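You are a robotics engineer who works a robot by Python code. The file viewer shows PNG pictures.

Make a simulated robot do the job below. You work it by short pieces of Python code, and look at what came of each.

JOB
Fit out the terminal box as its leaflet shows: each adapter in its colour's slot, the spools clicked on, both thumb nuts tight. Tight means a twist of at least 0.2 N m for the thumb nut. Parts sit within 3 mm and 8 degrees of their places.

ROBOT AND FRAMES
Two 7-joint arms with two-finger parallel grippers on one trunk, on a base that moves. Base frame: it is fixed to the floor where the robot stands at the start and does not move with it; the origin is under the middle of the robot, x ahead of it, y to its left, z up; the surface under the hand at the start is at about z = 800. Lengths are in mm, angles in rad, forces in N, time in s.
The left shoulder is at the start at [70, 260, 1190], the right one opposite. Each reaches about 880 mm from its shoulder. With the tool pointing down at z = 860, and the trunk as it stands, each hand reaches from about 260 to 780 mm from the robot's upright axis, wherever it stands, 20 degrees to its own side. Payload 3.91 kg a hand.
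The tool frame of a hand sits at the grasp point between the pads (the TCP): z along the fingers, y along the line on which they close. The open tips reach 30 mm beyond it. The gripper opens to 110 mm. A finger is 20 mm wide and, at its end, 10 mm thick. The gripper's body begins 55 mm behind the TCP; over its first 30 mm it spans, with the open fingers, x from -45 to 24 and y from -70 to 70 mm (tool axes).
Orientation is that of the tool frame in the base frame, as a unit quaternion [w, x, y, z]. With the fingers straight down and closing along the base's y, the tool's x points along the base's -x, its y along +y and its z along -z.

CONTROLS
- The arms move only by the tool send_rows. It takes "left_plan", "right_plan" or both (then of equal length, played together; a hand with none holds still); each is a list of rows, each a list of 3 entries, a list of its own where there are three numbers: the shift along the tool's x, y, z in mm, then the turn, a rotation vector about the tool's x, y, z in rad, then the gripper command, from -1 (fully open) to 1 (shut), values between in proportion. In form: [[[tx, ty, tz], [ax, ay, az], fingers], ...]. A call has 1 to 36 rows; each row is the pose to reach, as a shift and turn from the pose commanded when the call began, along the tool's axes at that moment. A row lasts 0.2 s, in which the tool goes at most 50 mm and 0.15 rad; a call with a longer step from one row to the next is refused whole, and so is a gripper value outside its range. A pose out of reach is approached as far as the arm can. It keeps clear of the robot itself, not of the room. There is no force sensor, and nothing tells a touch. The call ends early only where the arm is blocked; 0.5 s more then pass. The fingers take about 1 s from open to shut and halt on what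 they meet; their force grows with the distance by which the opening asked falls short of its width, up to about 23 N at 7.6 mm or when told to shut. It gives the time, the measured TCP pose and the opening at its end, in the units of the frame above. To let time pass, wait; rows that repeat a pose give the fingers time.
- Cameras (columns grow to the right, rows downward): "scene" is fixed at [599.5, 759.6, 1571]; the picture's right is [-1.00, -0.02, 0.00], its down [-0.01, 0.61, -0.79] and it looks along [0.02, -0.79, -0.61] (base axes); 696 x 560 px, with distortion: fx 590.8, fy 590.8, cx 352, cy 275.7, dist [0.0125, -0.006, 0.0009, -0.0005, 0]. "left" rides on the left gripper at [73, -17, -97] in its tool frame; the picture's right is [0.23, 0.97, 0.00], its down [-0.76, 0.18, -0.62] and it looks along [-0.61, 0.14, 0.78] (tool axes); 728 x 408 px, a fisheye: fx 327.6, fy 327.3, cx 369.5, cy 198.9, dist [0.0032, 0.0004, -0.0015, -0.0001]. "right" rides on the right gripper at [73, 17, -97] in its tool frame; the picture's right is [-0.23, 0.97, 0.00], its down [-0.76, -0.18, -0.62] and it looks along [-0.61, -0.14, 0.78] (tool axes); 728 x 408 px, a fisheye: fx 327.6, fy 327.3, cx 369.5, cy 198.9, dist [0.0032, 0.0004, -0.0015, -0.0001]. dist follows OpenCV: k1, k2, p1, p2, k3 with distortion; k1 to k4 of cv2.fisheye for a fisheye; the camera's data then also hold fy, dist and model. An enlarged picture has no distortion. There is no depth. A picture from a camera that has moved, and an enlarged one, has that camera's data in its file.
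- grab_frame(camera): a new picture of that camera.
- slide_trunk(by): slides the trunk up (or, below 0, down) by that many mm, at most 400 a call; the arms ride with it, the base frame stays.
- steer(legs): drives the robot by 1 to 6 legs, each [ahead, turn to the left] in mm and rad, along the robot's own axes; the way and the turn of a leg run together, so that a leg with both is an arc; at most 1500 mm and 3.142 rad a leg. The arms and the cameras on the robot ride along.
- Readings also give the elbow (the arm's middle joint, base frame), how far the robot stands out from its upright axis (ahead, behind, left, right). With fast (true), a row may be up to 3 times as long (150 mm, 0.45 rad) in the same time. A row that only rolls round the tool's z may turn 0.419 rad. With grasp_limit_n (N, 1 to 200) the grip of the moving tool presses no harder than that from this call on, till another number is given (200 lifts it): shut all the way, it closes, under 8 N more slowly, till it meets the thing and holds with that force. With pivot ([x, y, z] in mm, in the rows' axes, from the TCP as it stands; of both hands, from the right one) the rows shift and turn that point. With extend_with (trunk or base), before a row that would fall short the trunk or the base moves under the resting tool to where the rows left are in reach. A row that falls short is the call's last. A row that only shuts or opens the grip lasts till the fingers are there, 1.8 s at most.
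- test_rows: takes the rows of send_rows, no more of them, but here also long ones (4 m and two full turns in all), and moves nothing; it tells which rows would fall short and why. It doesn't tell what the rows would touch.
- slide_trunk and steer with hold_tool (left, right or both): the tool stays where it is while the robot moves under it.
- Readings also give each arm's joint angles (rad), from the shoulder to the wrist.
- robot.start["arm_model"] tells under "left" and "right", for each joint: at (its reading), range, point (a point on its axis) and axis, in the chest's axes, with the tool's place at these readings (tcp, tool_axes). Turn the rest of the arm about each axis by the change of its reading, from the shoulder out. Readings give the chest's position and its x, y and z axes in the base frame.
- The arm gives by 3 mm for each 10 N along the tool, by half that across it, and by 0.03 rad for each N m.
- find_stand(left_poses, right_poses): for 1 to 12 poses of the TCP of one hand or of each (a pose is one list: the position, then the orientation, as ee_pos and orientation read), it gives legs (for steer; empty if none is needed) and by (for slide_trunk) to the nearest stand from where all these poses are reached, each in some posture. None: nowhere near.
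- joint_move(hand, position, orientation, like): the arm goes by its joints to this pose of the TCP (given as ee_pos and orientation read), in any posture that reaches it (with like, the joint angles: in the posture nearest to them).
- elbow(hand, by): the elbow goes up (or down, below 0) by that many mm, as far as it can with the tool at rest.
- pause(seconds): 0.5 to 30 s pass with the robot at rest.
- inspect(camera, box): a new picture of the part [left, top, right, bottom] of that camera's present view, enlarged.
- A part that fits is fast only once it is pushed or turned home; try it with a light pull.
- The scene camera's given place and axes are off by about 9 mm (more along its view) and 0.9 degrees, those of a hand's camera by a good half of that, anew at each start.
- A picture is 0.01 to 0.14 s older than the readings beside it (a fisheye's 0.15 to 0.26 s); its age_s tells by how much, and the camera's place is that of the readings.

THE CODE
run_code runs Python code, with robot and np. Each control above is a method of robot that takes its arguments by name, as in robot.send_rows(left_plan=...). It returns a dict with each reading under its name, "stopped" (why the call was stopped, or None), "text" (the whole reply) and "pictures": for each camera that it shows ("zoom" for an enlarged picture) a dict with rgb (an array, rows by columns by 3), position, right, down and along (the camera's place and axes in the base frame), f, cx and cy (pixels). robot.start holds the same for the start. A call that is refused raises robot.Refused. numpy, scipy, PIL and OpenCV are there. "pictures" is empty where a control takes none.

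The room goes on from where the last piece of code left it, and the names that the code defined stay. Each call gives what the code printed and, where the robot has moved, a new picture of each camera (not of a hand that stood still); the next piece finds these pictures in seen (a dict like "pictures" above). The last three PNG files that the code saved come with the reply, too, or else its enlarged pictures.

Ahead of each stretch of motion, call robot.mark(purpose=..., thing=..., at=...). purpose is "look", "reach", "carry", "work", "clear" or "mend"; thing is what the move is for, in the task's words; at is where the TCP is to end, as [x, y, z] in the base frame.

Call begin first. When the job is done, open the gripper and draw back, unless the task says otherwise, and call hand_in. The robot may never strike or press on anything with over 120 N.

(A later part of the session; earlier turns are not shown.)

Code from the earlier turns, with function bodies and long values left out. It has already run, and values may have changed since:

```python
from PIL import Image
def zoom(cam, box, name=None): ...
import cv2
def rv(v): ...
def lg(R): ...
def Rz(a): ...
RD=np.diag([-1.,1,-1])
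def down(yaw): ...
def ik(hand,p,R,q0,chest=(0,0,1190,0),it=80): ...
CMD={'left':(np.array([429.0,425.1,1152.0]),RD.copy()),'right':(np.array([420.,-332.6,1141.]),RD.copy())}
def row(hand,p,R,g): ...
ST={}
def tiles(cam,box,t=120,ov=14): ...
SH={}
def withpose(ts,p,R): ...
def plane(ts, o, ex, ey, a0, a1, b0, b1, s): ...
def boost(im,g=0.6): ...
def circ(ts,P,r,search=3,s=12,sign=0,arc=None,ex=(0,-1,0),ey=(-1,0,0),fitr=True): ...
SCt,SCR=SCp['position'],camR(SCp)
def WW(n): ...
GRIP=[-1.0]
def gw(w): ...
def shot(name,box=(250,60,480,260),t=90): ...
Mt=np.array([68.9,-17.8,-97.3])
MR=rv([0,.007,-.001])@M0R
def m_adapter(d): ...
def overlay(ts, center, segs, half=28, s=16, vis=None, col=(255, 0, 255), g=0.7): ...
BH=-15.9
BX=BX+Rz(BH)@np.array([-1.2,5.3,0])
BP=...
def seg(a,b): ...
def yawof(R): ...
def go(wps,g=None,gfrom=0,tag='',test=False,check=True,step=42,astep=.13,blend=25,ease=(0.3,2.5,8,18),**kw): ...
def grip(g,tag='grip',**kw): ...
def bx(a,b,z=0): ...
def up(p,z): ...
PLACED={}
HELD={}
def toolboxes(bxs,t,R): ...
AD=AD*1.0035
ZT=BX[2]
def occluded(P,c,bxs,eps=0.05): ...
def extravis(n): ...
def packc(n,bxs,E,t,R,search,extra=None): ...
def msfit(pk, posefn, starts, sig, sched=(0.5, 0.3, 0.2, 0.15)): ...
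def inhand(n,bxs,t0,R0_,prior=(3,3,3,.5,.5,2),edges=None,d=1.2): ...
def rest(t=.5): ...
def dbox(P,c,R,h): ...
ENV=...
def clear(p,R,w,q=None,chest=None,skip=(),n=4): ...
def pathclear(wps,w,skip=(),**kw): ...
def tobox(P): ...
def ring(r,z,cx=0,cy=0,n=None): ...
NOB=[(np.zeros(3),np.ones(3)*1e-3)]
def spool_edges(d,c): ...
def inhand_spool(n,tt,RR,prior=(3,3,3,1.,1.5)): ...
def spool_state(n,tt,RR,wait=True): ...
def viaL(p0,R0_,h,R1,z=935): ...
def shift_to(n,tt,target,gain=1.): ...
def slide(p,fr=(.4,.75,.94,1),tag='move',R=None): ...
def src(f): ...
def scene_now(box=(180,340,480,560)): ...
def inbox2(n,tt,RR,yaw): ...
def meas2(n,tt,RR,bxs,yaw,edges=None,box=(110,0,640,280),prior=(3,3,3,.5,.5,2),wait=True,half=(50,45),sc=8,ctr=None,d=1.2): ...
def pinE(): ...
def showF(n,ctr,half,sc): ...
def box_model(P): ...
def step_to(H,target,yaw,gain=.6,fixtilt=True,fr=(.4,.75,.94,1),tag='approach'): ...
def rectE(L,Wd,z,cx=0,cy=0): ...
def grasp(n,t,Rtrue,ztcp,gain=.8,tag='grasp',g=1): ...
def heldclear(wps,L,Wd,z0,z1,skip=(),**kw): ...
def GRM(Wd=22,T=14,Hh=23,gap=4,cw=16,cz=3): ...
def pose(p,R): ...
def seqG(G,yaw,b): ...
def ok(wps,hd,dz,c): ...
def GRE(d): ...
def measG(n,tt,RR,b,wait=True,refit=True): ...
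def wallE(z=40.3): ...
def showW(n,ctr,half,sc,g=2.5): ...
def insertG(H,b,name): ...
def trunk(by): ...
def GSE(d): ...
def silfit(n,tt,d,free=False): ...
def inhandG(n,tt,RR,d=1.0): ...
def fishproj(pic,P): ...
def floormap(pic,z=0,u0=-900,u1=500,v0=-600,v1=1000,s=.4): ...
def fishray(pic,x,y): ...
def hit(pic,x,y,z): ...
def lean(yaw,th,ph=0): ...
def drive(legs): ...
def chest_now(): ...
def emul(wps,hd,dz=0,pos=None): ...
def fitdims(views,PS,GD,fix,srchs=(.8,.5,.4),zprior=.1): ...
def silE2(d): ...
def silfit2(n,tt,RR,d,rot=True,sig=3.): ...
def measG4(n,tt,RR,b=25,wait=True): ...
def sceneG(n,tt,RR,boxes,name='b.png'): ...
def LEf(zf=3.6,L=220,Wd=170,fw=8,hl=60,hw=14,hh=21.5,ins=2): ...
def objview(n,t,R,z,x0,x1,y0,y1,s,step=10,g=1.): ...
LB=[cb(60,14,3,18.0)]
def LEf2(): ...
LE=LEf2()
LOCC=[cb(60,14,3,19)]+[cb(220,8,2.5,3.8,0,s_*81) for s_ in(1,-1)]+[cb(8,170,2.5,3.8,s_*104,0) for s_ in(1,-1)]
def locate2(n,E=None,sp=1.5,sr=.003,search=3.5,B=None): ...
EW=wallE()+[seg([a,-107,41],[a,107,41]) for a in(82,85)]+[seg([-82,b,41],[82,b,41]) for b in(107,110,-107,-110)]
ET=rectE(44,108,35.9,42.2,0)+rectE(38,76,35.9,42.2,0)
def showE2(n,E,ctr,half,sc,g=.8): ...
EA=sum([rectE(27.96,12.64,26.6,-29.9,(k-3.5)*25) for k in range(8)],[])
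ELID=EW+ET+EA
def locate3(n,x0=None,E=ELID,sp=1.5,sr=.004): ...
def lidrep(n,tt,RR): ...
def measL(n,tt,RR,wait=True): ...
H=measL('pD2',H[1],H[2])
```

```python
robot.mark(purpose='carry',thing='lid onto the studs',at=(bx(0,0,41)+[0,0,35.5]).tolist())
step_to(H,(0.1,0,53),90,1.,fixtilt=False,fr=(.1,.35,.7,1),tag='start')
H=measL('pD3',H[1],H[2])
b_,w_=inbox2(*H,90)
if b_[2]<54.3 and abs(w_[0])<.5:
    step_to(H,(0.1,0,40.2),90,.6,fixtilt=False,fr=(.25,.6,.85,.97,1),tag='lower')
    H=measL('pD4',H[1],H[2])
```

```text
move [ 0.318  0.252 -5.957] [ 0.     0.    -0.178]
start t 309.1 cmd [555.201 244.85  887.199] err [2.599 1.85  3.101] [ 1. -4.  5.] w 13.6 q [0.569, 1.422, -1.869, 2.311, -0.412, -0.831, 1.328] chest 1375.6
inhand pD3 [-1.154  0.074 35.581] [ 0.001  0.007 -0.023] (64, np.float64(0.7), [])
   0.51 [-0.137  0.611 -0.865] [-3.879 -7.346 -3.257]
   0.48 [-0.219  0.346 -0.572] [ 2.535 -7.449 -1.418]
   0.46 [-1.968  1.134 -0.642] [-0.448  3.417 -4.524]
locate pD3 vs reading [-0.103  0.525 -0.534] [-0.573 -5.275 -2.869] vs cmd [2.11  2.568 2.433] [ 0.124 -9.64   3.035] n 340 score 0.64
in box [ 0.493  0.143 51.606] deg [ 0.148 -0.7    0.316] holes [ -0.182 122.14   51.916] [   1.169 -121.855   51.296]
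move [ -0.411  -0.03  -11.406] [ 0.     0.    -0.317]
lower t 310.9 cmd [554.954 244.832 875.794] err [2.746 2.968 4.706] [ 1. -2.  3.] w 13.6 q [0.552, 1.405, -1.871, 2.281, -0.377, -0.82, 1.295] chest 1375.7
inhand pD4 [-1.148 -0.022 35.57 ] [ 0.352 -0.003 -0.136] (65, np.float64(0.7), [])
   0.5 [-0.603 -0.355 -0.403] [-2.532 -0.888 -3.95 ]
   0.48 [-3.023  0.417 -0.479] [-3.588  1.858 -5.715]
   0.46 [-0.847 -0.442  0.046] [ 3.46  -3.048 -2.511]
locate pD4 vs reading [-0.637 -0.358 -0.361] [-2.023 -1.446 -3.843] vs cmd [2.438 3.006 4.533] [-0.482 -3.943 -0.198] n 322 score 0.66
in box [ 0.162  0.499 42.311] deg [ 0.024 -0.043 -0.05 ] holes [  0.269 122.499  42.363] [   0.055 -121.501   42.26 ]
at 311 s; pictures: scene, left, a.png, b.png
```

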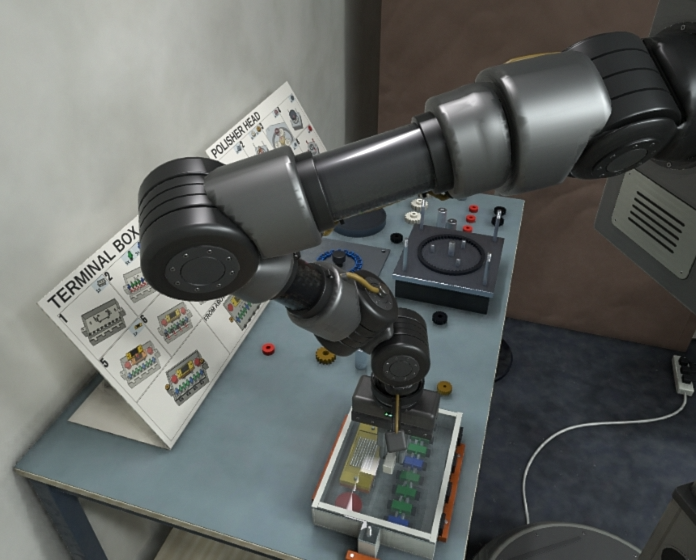

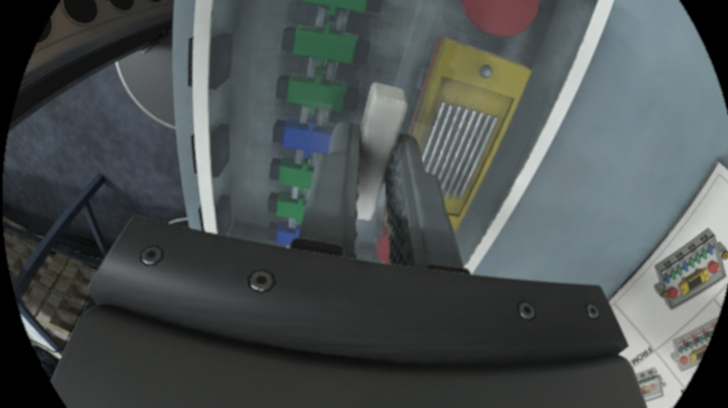

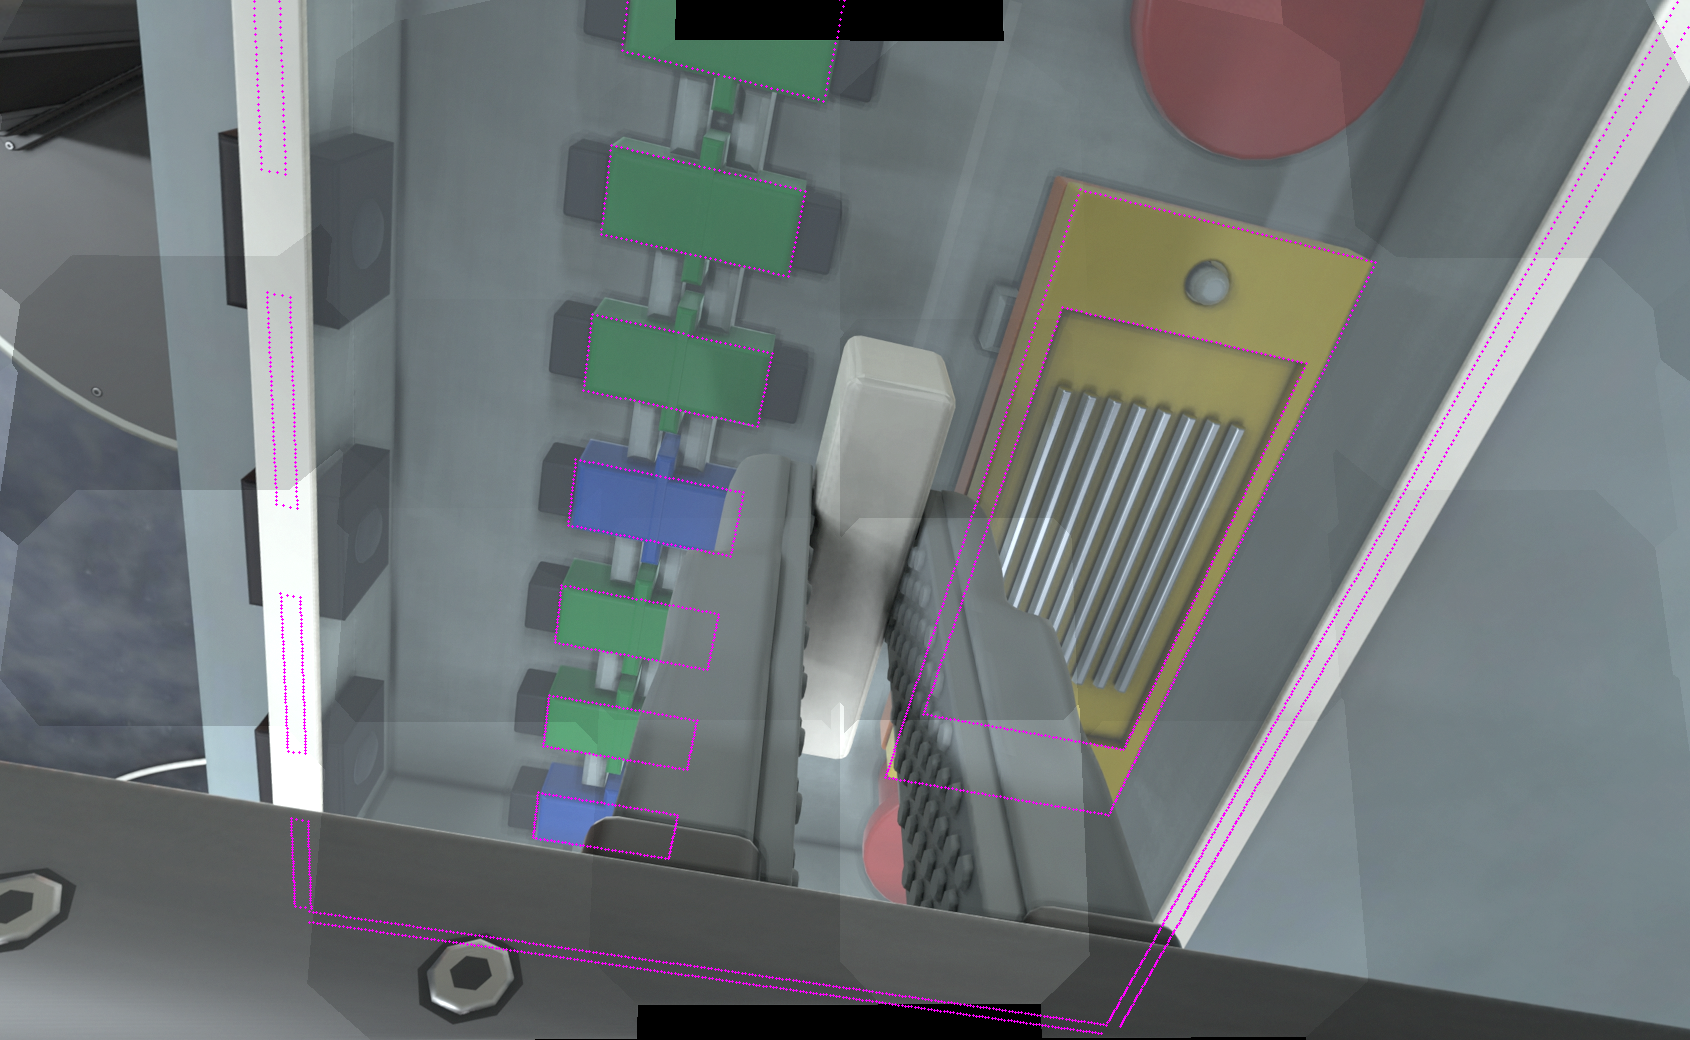

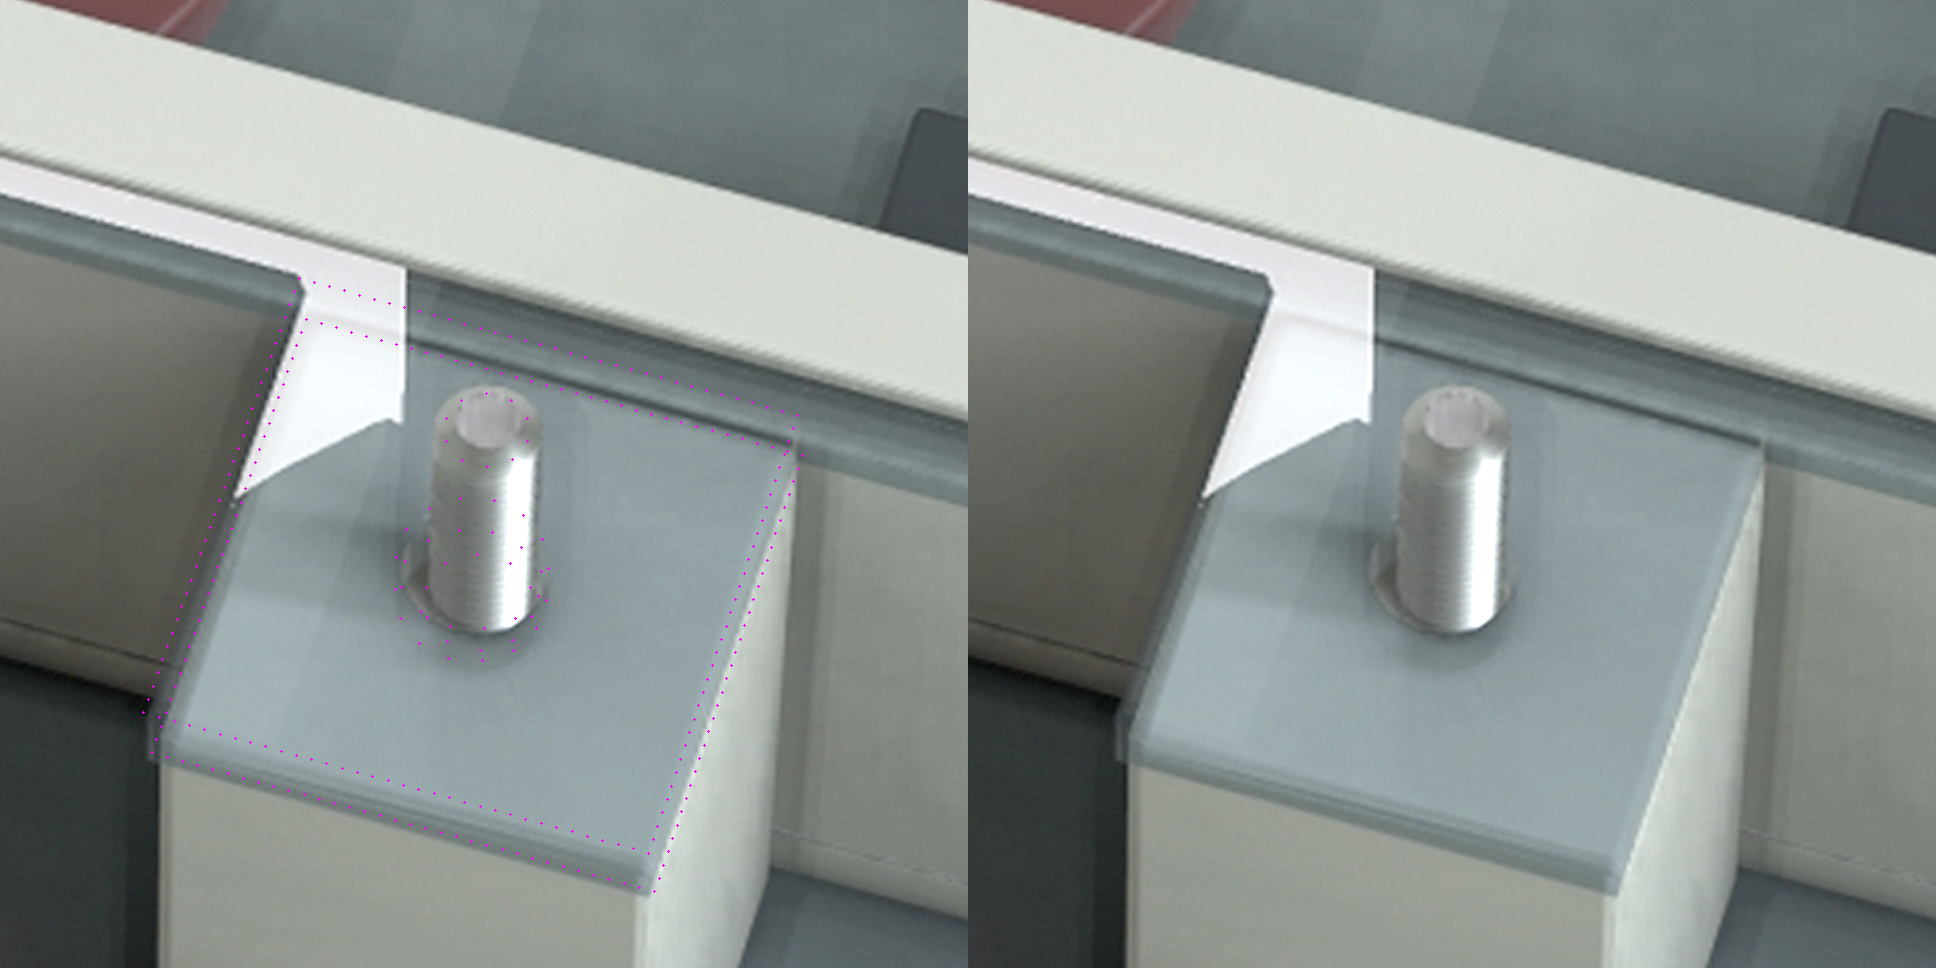

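```python
S=WW('scene')
for P in[(461.8,79.5),(617.5,-74)]:
    for z in(12,14):
        c=circ(S,np.array([*P,ZT+z]),2.75,search=3); print(P,z,c['P'],c['r'])
n1=np.array([461.8,79.5,ZT]); n2=np.array([617.5,-74,ZT]); sR=bx(0,-122,0); sL=bx(0,122,0)
p0,R0_=CMD['left']
def rolls(p,y0,y1,n=8): return [(p,down(y)) for y in np.linspace(y0,y1,n)]
def T(wps): return robot.test_rows(left_plan=[row('left',p,R,1) for p,R in wps])['text']
z1=ZT+34
print('A',T([(up(p0,915),R0_),(up(sR,920)+[25,0,0],down(-106)),(up(n1,915),down(-106)),(up(n1,z1),down(-106)),(up(n1,915),down(-106)),(up(sR,915),down(-106)),(up(sR,ZT+80),down(-106))]))
print('B',T([(up(p0,915),R0_),(up(sR,920),down(-106)),(up(sR,ZT+80),down(-106))]+rolls(up(sR,ZT+80),-106,-40,3)+rolls(up(sR,ZT+80),-40,-370,9)))
print('C',T([(up(p0,915),R0_),(up(sL,920),down(-106)),(up(sL,ZT+80),down(-106))]+rolls(up(sL,ZT+80),-106,0,3)+rolls(up(sL,ZT+80),0,-325,9)))
print('D',T([(up(p0,915),R0_),(up(n2,920),down(-106)),(up(n2,z1),down(-106)),(up(n2,925),down(-106)),((640,170,925),down(-106)),(up(sL,920),down(-106)),(up(sL,ZT+80),down(-106))]))
q=np.array(ST['left_joint angles']); ch=chest_now()
for nm,P in(('sR',up(sR,ZT+80)),('n1',up(n1,z1)),('sL',up(sL,ZT+80)),('n2',up(n2,z1))):
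    q_=q.copy()
    for f in np.linspace(0,1,10): q_,e=ik('left',p0*(1-f)+P*f,down(-106),q_,ch)
    print(nm,q_,round(e,2))
Image.fromarray(np.hstack([overlay(WW('sSg'),n1+[0,0,8],[],18,24,None,g=.8),overlay(WW('sYg'),n2+[0,0,8],[],18,24,None,g=.8)])).save('a.png')
```

```text
(461.8, 79.5) 12 [462.59   77.81  814.445] 2.7999999999999985
(461.8, 79.5) 14 [462.93   79.61  816.445] 2.7999999999999985
(617.5, -74) 12 [619.    -76.32  814.445] 2.7499999999999987
(617.5, -74) 14 [618.96  -74.11  816.445] 2.7499999999999987
A every row is in reach
B left hand would fall short: row 6, 7, 13, 14, 15 (row 6: joint 7 at its end (1 is at the shoulder); short by 1.0 mm and 0.087 rad; another posture of the arm reaches the last pose; with extend_with the robot looks for a place from which the rows are in reach)
C every row is in reach
D every row is in reach
sR [ 0.864  1.067 -1.815  2.26  -1.022 -0.789  1.966] 0.0
n1 [ 0.843  0.779 -1.828  2.09  -1.081 -0.817  2.128] 0.01
sL [ 0.276  1.553 -2.049  2.173  0.247 -0.606  0.826] 0.0
n2 [ 1.019  0.806 -1.677  1.494 -1.023 -0.332  1.575] 0.01
at 311 s; pictures: scene, a.png
```

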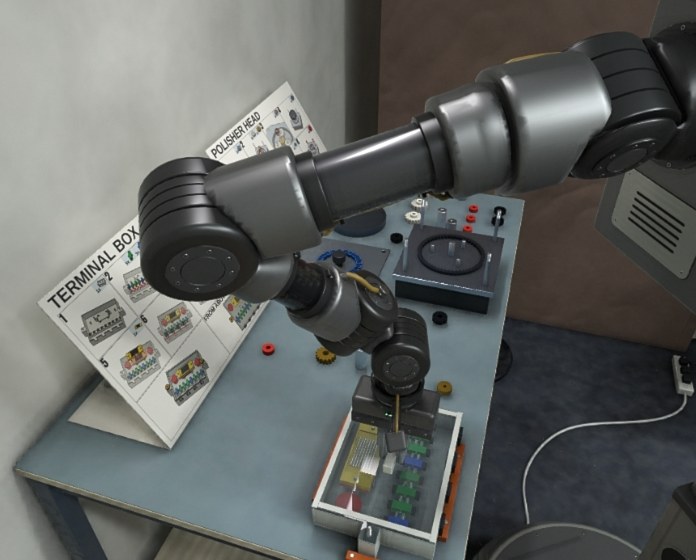

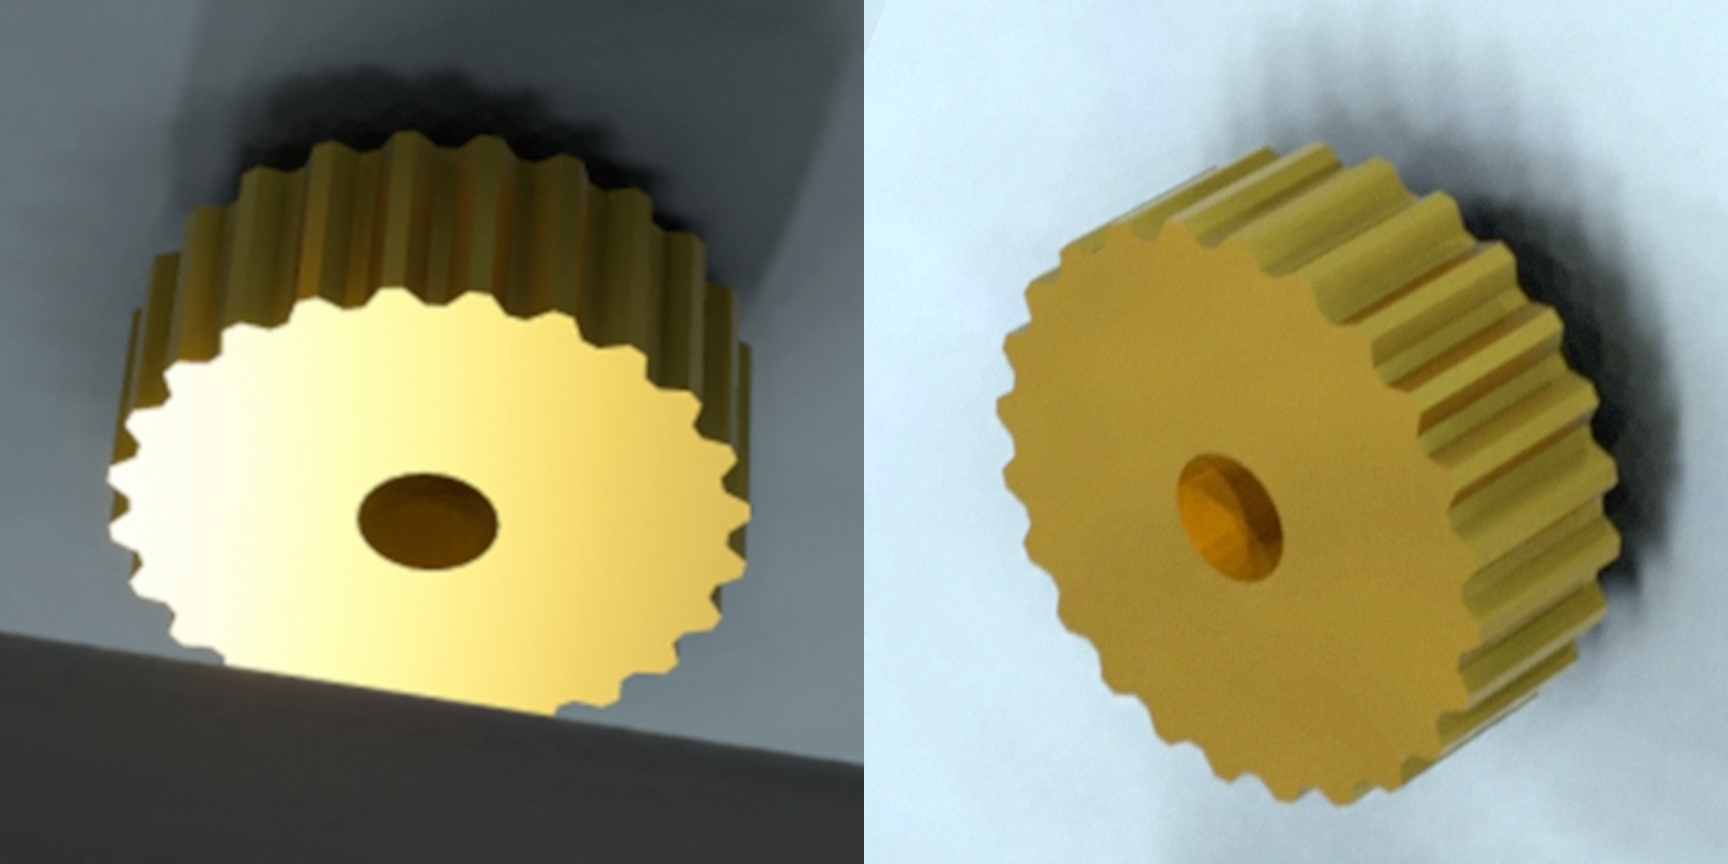

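```python
pre=[(up(p0,915),R0_),(up(sR,920)+[25,0,0],down(-106)),(up(n1,915),down(-106)),(up(n1,z1),down(-106)),(up(n1,915),down(-80)),(up(sR,915),down(-60)),(up(sR,ZT+80),down(-60))]
print(T(pre+rolls(up(sR,ZT+80),-60,-380,17)))
print(np.linspace(-60,-380,17))
pre=[(up(p0,915),R0_),(up(sL,920),down(-60)),(up(sL,ZT+80),down(0))]
print(T(pre+rolls(up(sL,ZT+80),20,-340,19)))
print(np.linspace(20,-340,19))
```

```text
left hand would fall short: row 20, 21, 22, 23, 24 (row 20: joint 7 at its end (1 is at the shoulder); short by 0.0 mm and 1.833 rad; another posture of the arm reaches the last pose; with extend_with the robot looks for a place from which the rows are in reach)
[ -60.  -80. -100. -120. -140. -160. -180. -200. -220. -240. -260. -280. -300. -320. -340. -360. -380.]
left hand would fall short: row 20, 21 (row 20: joint 5, 7 at its end (1 is at the shoulder); short by 2.0 mm and 0.401 rad; another posture of the arm reaches the last pose; with extend_with the robot looks for a place from which the rows are in reach)
[  20.    0.  -20.  -40.  -60.  -80. -100. -120. -140. -160. -180. -200. -220. -240. -260. -280. -300. -320. -340.]
at 311 s; pictures: scene
```

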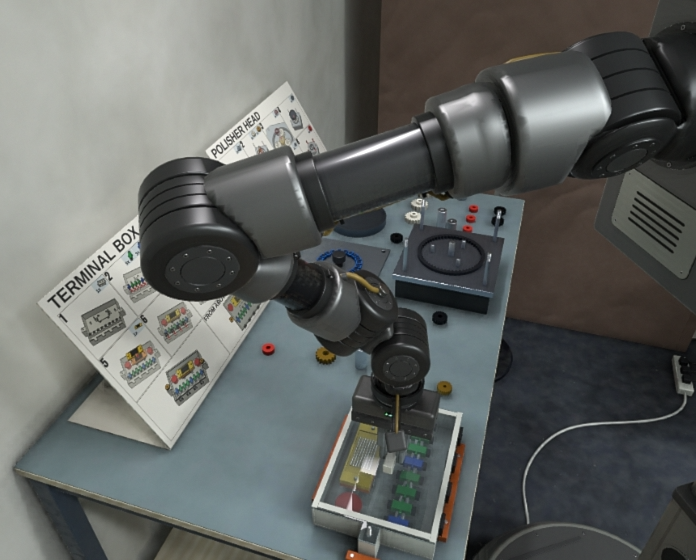

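```python
y0=yawof(R0_@RD.T); print(y0)
def rowy(p,yaw,g=1):
    p0,R0_=CMD['left']; y0=yawof(R0_@RD.T); return [[float(a) for a in R0_.T@(np.array(p)-p0)],[0,0,float(np.radians(y0-yaw))],g]
pre=[(up(p0,915),y0),(up(sR,920)+[25,0,0],-106),(up(n1,915),-106),(up(n1,z1),-106),(up(n1,915),-80),(up(sR,915),-60),(up(sR,ZT+80),-60)]
ys=np.linspace(-60,-420,19); print(ys)
print(robot.test_rows(left_plan=[rowy(p,y) for p,y in pre+[(up(sR,ZT+80),y) for y in ys]])['text'])
pre=[(up(p0,915),y0),(up(sL,920),-60),(up(sL,ZT+80),0)]
ys=np.linspace(20,-360,20); print(ys)
print(robot.test_rows(left_plan=[rowy(p,y) for p,y in pre+[(up(sL,ZT+80),y) for y in ys]])['text'])
```

```text
-105.99570211115511
[ -60.  -80. -100. -120. -140. -160. -180. -200. -220. -240. -260. -280. -300. -320. -340. -360. -380. -400. -420.]
left hand would fall short: row 25, 26 (row 25: joint 7 at its end (1 is at the shoulder); short by 1.0 mm and 0.14 rad; another posture of the arm reaches the last pose; with extend_with the robot looks for a place from which the rows are in reach)
[  20.    0.  -20.  -40.  -60.  -80. -100. -120. -140. -160. -180. -200. -220. -240. -260. -280. -300. -320. -340. -360.]
left hand would fall short: row 22, 23 (row 22: joint 7 at its end (1 is at the shoulder); short by 1.0 mm and 0.244 rad; another posture of the arm reaches the last pose; with extend_with the robot looks for a place from which the rows are in reach)
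at 311 s; pictures: scene
```

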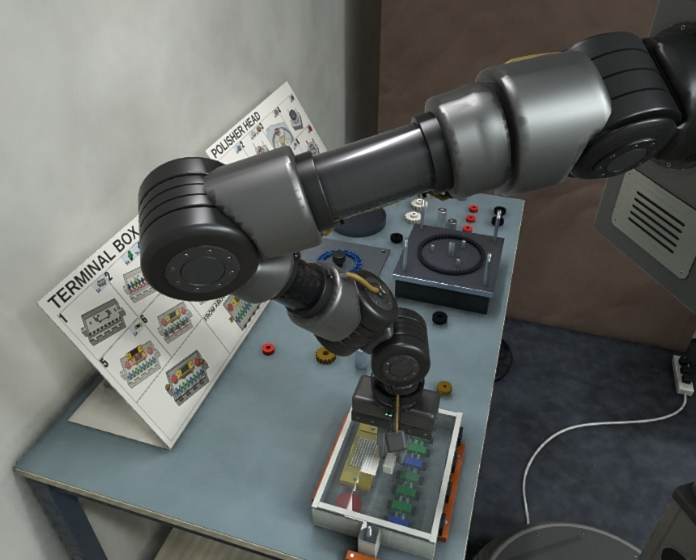

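```python
ENV['lidbox']=lambda P:dbox(P,bx(0,0,51),Rz(BH),np.array([8,31,10]))
R1=down(-78); h=n1+[0.6,-.5,30+22]-[2,2.5,3]
wps=[(up(p0,905),R0_),(up(p0,915)+[-5,-30,0],R0_),((515,125,918),down(-88)),(up(h,905)+[5,5,0],R1),(up(h,880),R1),(h,R1)]
go(wps,test=True,blend=20,step=45); pathclear(wps,40,skip=('nut1',),blend=20,step=45); print(clear(n1+[0,0,33],R1,40,skip=('nut1',)))
robot.mark(purpose='clear',thing='lid',at=up(p0,905).tolist())
grip(gw(28),'open')
robot.mark(purpose='reach',thing='first thumb nut',at=h.tolist())
go(wps,g=gw(40),gfrom=.8,tag='to nut 1',blend=20,step=45)
rest(); shot('sN1',(300,70,450,220),80)
Image.fromarray(overlay(WW('sN1'),n1+[0,0,8],[],20,24,None,g=.8)).save('a.png')
Image.fromarray(np.hstack([zoom('scene',[340,500,400,560])['rgb'],zoom('scene',[385,365,445,425])['rgb']])).save('b.png')
```

```text
11 rows: every row is in reach
11 rows; least clearances [('lidbox', 10.9), ('table', 19.0), ('box', 22.2), ('studR', 23.3)] end q [ 0.873  0.772 -1.819  2.136 -1.155 -0.807  2.7  ]
[('table', 3.0), ('studR', 30.8), ('box', 50.9), ('sp1', 92.5)]
open t 312.0 cmd [554.954 244.832 875.794] err [3.746 3.668 4.106] [ 1. -2.  3.] w 28.6 q [0.55, 1.401, -1.871, 2.278, -0.374, -0.822, 1.293] chest 1375.6
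to nut 1 t 314.6 cmd [460.4    76.5   851.445] err [2.6   3.7   2.355] [ 2. -1.  2.] w 39.7 q [0.909, 0.777, -1.881, 2.14, -1.105, -0.805, 2.691] chest 1379.7
at 315 s; pictures: scene, left, a.png, b.png
```

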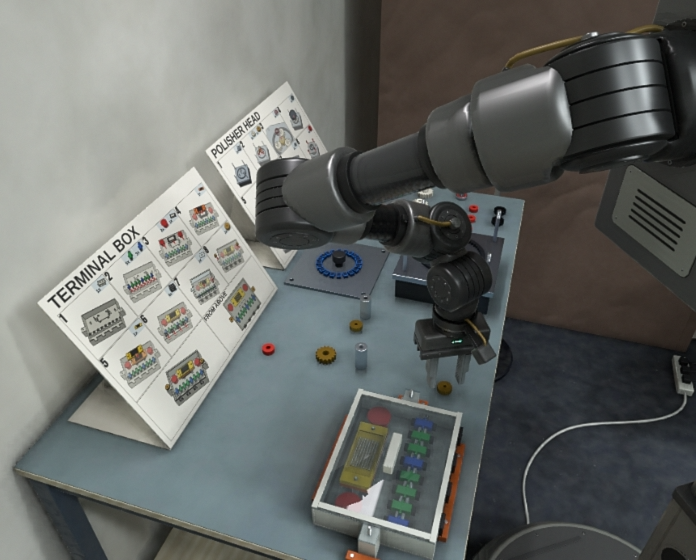

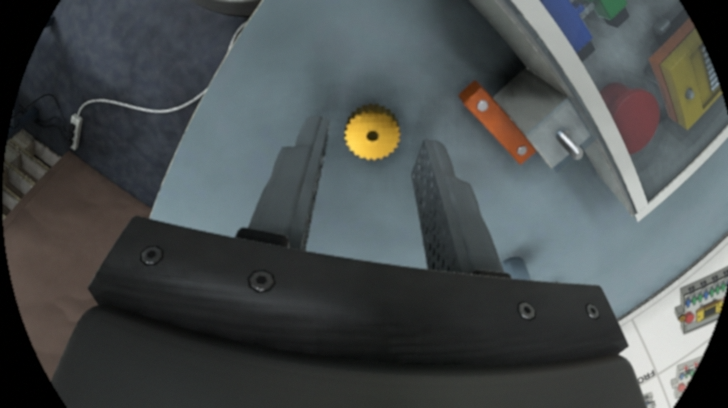

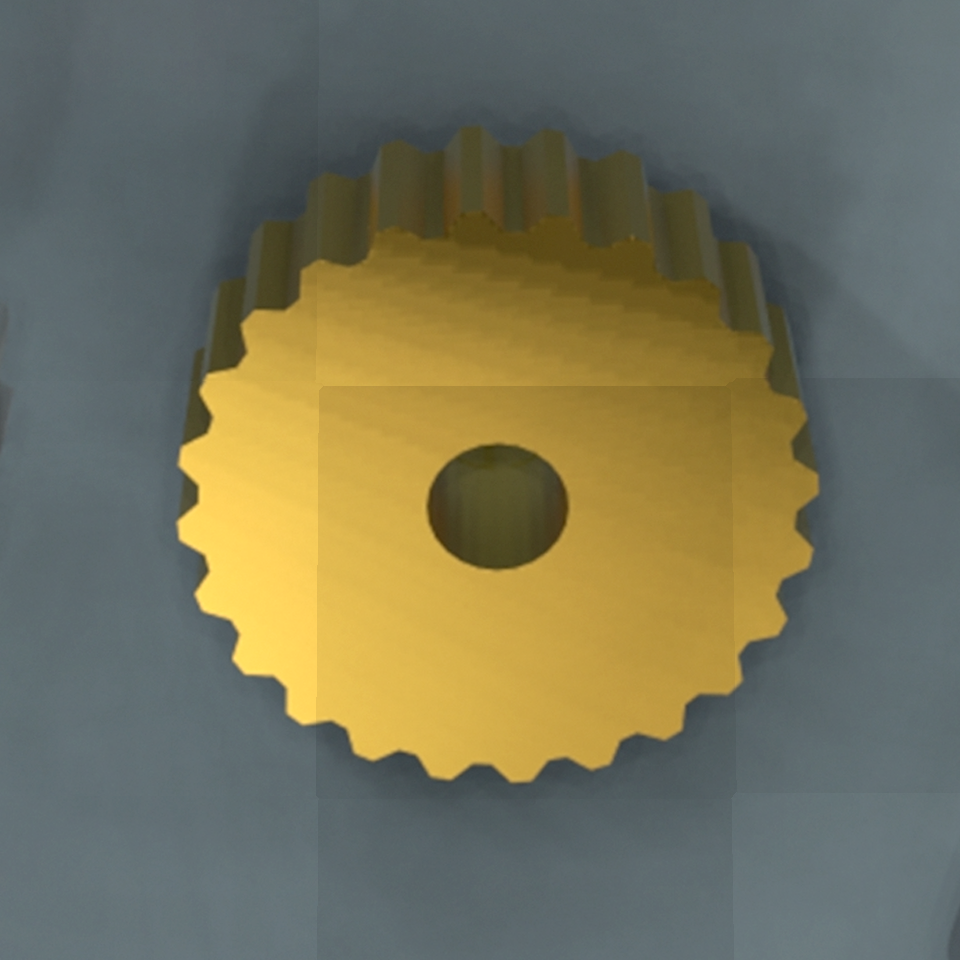

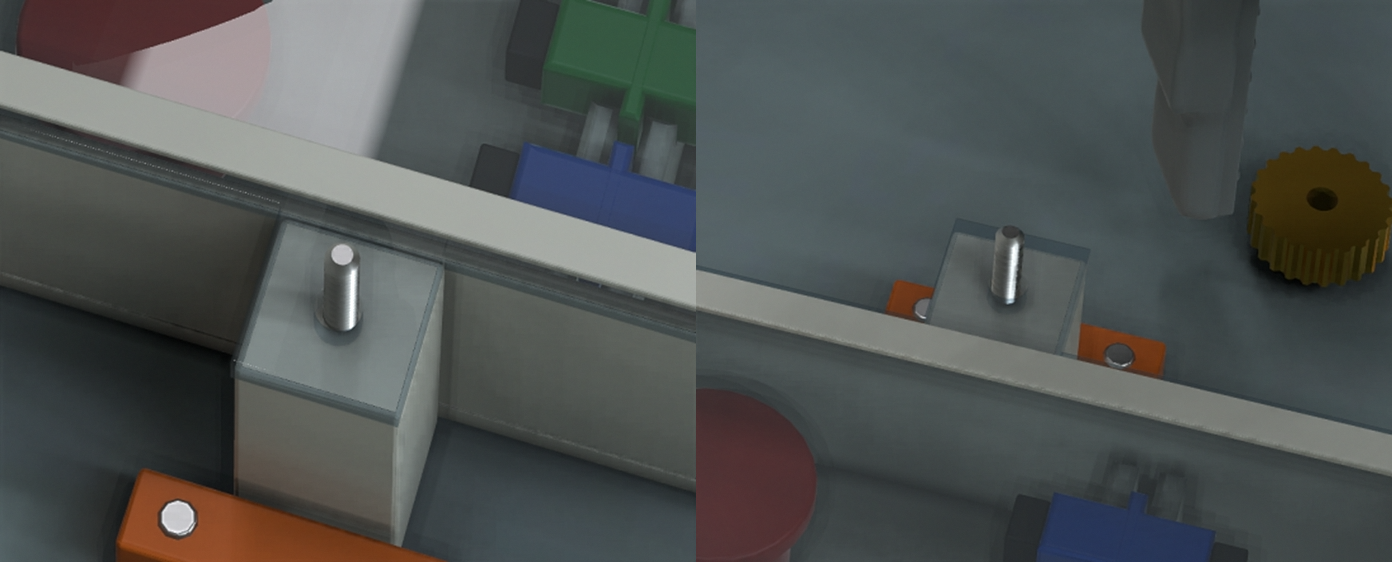

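```python
import inspect as _i
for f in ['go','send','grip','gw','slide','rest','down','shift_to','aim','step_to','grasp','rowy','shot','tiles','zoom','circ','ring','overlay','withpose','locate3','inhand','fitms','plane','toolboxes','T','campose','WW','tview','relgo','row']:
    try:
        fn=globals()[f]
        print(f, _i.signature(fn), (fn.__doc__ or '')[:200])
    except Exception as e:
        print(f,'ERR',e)
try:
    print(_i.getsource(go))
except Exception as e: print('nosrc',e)
print(CMD, GRIP)
from PIL import Image
Image.fromarray(seen['left']['rgb']).save('l.png') if 'left' in seen else None
print(seen.keys())
```

```text
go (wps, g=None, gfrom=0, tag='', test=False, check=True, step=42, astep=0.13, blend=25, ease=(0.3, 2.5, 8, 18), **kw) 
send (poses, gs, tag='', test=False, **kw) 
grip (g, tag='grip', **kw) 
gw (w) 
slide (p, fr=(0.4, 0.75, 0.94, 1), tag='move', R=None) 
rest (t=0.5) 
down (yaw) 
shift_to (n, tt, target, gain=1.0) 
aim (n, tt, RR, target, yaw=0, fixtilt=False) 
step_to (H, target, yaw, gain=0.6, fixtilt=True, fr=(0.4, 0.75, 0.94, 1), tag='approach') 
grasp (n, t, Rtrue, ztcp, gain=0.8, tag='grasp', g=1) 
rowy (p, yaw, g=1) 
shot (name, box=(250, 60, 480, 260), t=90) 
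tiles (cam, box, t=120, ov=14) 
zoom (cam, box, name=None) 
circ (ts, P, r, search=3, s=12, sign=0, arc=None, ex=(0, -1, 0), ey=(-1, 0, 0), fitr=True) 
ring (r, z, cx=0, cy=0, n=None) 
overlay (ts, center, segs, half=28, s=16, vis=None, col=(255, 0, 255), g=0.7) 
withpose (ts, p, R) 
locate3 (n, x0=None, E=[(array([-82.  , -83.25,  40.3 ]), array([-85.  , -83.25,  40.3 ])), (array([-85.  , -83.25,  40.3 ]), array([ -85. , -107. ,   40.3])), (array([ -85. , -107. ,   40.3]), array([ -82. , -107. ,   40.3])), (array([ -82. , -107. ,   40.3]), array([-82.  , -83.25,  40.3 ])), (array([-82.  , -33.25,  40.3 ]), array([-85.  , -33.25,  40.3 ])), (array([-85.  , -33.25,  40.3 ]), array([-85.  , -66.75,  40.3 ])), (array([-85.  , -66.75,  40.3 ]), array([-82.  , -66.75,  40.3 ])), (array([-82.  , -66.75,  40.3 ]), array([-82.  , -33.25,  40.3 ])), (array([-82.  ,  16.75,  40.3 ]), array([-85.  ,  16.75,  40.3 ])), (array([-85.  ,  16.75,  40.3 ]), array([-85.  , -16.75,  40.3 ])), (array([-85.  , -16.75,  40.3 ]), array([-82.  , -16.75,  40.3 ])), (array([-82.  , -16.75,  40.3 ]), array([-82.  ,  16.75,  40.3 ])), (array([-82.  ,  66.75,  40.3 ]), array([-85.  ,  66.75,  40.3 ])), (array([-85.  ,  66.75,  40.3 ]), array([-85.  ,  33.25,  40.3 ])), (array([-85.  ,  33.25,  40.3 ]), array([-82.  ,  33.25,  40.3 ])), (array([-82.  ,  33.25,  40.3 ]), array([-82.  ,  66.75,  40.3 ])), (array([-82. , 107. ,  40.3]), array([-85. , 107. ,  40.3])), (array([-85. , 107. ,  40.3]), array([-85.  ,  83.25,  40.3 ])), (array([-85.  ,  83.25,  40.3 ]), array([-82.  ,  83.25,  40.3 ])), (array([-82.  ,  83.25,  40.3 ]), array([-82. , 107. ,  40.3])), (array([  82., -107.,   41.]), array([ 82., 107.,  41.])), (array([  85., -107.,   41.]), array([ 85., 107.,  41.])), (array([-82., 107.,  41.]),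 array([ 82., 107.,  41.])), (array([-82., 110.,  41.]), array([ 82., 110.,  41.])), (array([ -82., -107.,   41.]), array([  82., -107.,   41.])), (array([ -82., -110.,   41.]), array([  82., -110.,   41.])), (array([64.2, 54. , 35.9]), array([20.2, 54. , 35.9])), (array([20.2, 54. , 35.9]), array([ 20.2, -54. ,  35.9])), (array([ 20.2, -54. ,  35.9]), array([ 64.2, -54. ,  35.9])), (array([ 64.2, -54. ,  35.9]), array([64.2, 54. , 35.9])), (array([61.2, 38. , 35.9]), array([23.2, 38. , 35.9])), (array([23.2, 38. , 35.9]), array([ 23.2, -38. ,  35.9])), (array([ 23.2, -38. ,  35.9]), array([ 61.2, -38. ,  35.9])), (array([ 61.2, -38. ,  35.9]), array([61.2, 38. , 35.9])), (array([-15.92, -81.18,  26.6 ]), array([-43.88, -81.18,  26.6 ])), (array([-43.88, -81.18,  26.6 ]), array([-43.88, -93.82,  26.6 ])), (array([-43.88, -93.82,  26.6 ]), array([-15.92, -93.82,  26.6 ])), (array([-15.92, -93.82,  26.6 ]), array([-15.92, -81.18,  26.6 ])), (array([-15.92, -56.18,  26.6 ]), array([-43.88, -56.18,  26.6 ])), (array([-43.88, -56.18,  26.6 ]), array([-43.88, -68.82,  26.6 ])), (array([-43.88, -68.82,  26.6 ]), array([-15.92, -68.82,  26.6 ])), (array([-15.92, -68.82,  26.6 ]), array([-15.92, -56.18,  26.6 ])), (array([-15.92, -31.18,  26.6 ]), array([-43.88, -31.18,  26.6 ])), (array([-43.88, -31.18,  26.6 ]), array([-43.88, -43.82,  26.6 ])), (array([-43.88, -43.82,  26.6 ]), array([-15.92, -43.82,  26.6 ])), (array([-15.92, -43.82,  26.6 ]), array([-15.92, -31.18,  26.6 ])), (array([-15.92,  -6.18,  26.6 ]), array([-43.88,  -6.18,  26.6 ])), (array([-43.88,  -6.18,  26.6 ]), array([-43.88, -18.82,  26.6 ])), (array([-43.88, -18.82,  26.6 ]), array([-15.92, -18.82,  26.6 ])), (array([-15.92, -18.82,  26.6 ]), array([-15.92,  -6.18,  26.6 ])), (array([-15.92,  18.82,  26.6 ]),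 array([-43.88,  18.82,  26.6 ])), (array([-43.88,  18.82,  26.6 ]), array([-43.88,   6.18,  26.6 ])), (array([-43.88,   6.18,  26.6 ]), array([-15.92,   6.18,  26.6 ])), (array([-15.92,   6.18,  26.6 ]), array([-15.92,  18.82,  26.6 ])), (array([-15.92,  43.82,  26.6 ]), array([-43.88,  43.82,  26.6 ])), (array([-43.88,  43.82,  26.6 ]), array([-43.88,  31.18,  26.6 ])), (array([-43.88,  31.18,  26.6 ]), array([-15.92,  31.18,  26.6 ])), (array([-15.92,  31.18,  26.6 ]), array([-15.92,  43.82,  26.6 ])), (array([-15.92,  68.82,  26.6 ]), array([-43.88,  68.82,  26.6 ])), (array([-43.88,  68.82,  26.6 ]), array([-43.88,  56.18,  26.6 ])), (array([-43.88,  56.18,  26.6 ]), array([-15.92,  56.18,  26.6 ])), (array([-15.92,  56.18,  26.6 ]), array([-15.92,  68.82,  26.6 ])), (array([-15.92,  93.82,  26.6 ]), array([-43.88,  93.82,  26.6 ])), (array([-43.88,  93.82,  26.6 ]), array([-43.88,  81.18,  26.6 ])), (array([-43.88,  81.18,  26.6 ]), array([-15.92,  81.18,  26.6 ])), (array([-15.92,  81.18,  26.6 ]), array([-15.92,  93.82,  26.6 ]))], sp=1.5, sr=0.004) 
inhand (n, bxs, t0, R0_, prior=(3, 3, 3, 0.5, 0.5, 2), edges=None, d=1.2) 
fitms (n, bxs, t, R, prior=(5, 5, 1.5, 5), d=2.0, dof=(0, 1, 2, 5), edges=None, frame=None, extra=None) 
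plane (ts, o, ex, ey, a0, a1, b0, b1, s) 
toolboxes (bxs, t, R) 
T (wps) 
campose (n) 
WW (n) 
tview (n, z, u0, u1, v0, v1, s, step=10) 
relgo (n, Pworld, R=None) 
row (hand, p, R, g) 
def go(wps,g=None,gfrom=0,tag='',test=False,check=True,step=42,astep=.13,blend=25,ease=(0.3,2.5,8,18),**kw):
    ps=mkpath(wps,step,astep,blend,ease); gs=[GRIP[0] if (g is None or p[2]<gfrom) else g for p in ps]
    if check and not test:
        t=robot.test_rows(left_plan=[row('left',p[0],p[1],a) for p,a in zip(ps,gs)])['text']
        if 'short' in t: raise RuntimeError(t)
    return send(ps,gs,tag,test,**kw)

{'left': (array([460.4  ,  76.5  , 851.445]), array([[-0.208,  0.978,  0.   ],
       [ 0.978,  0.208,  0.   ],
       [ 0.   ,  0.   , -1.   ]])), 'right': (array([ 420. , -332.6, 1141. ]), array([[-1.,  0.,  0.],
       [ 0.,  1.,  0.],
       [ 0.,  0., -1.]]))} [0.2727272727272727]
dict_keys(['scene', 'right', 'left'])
at 315 s; pictures: l.png
```

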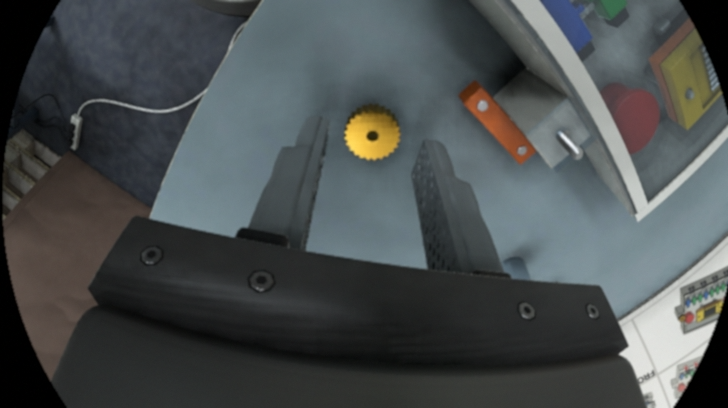

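```python
Image.fromarray(seen['scene']['rgb']).save('s.png')
```

```text
at 315 s; pictures: s.png
```

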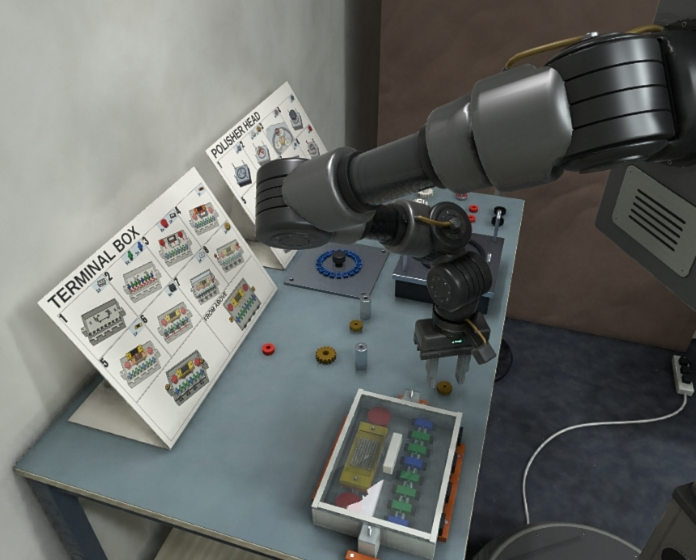

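```python
Image.fromarray(seen['scene']['rgb'][350:,300:500]).save('s.png')
```

```text
at 315 s; pictures: s.png
```

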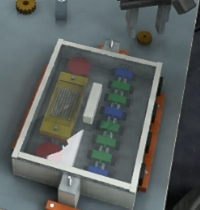

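```python
s=SH['sN1']; print(s['p'],s['p0'],s['cmd'][0])
s['tiles']+=tiles('left',(470,60,640,210),90)
ims=[]
for h in (12,):
    r=circ(WW('sN1'),np.array([n1[0],n1[1],ZT+h]),2.8,3,16)
    print(h,r['P'],r['r'],r['sc'])
im=boost(plane(WW('sN1'),np.array([n1[0],n1[1],ZT+12]),(0,-1,0),(-1,0,0),-24,24,-24,24,16),.9)
im2=overlay(WW('sN1'),bx(0,-122,47),[(bx(*a),bx(*b)) for a,b in ring(2.5,57,0,-122)+ring(2.5,45,0,-122)+[(np.array([-12,-134,41]),np.array([12,-134,41])),(np.array([-12,-110,41]),np.array([-12,-134,41])),(np.array([12,-110,41]),np.array([12,-134,41]))]],24,16)
Image.fromarray(np.hstack([im,im2])).save('a.png')
```

```text
[462.413  79.532 853.496] [462.413  79.532 853.496] [460.4    76.5   851.445]
12 [462.06   80.51  814.445] 2.8499999999999983 3.499000142377488
at 315 s; pictures: a.png
```

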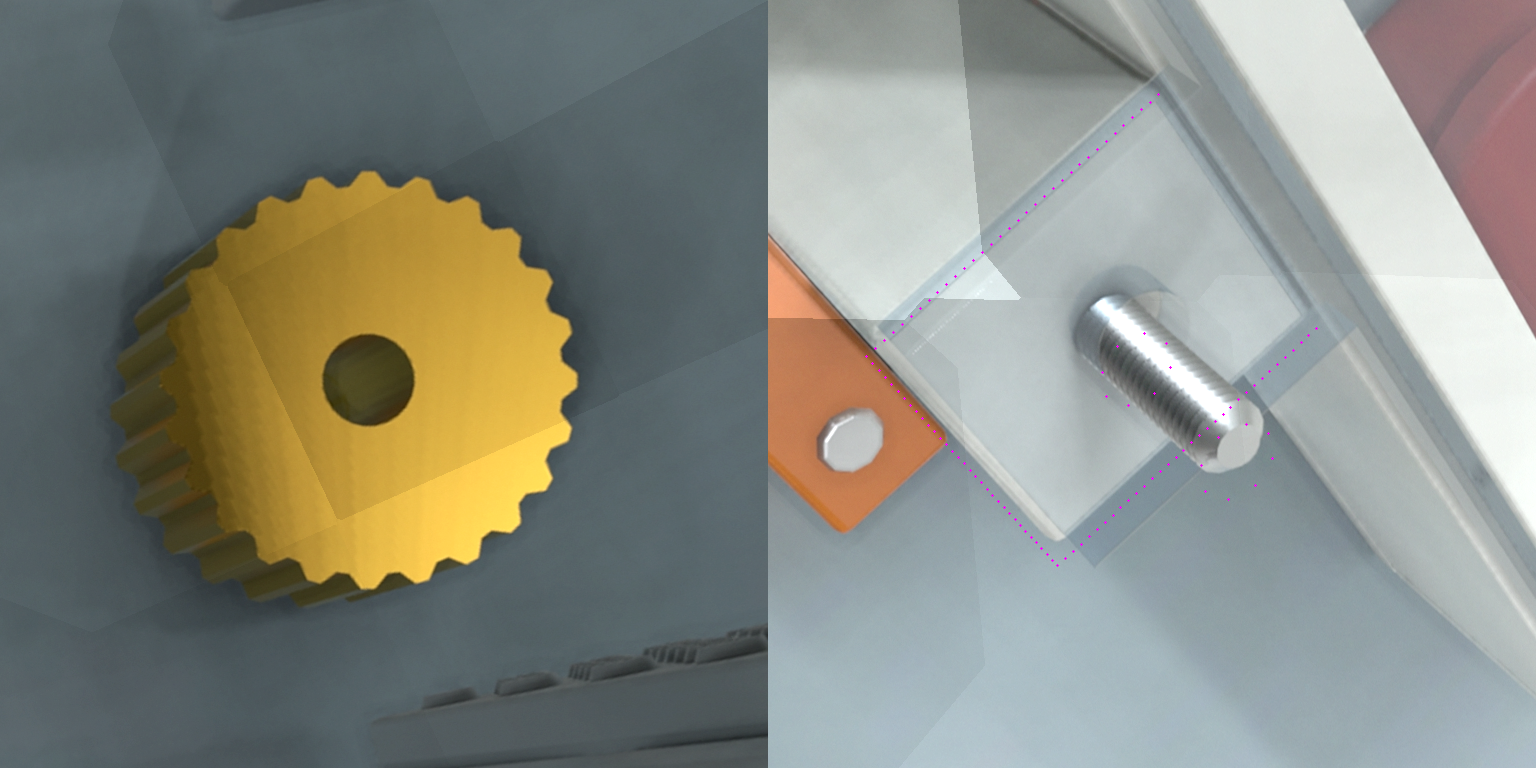

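```python
im=boost(plane(WW('sN1'),np.array([462.06,80.51,ZT+12]),(0,-1,0),(-1,0,0),-18,6,-10,16,30),.5)
t1=zoom('scene',[424,368,464,408]); t2=zoom('scene',[336,306,376,346])
a=cv2.resize(boost(t1['rgb'],.7),(780,780),interpolation=cv2.INTER_CUBIC); b=cv2.resize(boost(t2['rgb'],.7),(780,780),interpolation=cv2.INTER_CUBIC)
Image.fromarray(np.hstack([im,a,b])).save('a.png')
print(SCt, [k for k in SH])
```

```text
[ 598.856  775.194 1580.806] ['s0', 's1', 's2', 'a0', 'a2', 'b1g', 'h5', 'i5', 'hG1', 'gapA', 'h7', 'i7', 'hG2', 'h6', 'i6', 'hB2', 'gapB', 'h8', 'i8', 'i8b', 'hG3', 'h4', 'i4', 'h4b', 'h4c', 'hG4', 'h3', 'h3b', 'h3c', 'i3', 'hB3', 'h1', 'h1b', 'i1', 'g1', 'g2', 'g3', 'g4', 'hG5', 'h2', 'h2b', 'i2', 'sA', 'pR1', 'pR2', 'pR3', 'pR4', 'pR5', 'pR6', 'pR7', 'sB', 'sB2', 'sB3', 'pL1', 'pL2', 'pL3', 'pL4', 'sS', 'sSg', 'gS', 'pS1', 'pS2', 'pS3', 'sO', 'gO', 'pO1', 'pO2', 'pO3', 'sY', 'sYg', 'gY', 'pY1', 'pY2', 'pY3', 'sG1', 'gG1', 'pG1', 'pG2', 'pG3', 'pG4', 'sG2', 'gG2', 'pG5', 'pG6', 'pG7', 'n0', 'sG4', 'sG4b', 'gG4', 'gG4b', 'pG8', 'pG9', 'pG10', 'pG11', 'sG3', 'sG3l', 'pG12', 'pG13', 'pG14', 'pG15', 'pG16', 'sL', 'gL', 'pD1', 'pD2', 'pD3', 'pD4', 'sN1']
at 315 s; pictures: none, as the robot has not moved
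```

View a.png

```text
The path a.png is not an absolute path, it should start with `/`. Maybe you meant /a.png?
```

```python
import os; print(os.getcwd())
Image.fromarray(np.hstack([im,a,b])).save('nutviews.png')
```

```text
/workdir/runs/start0
at 315 s; pictures: none, as the robot has not moved
```

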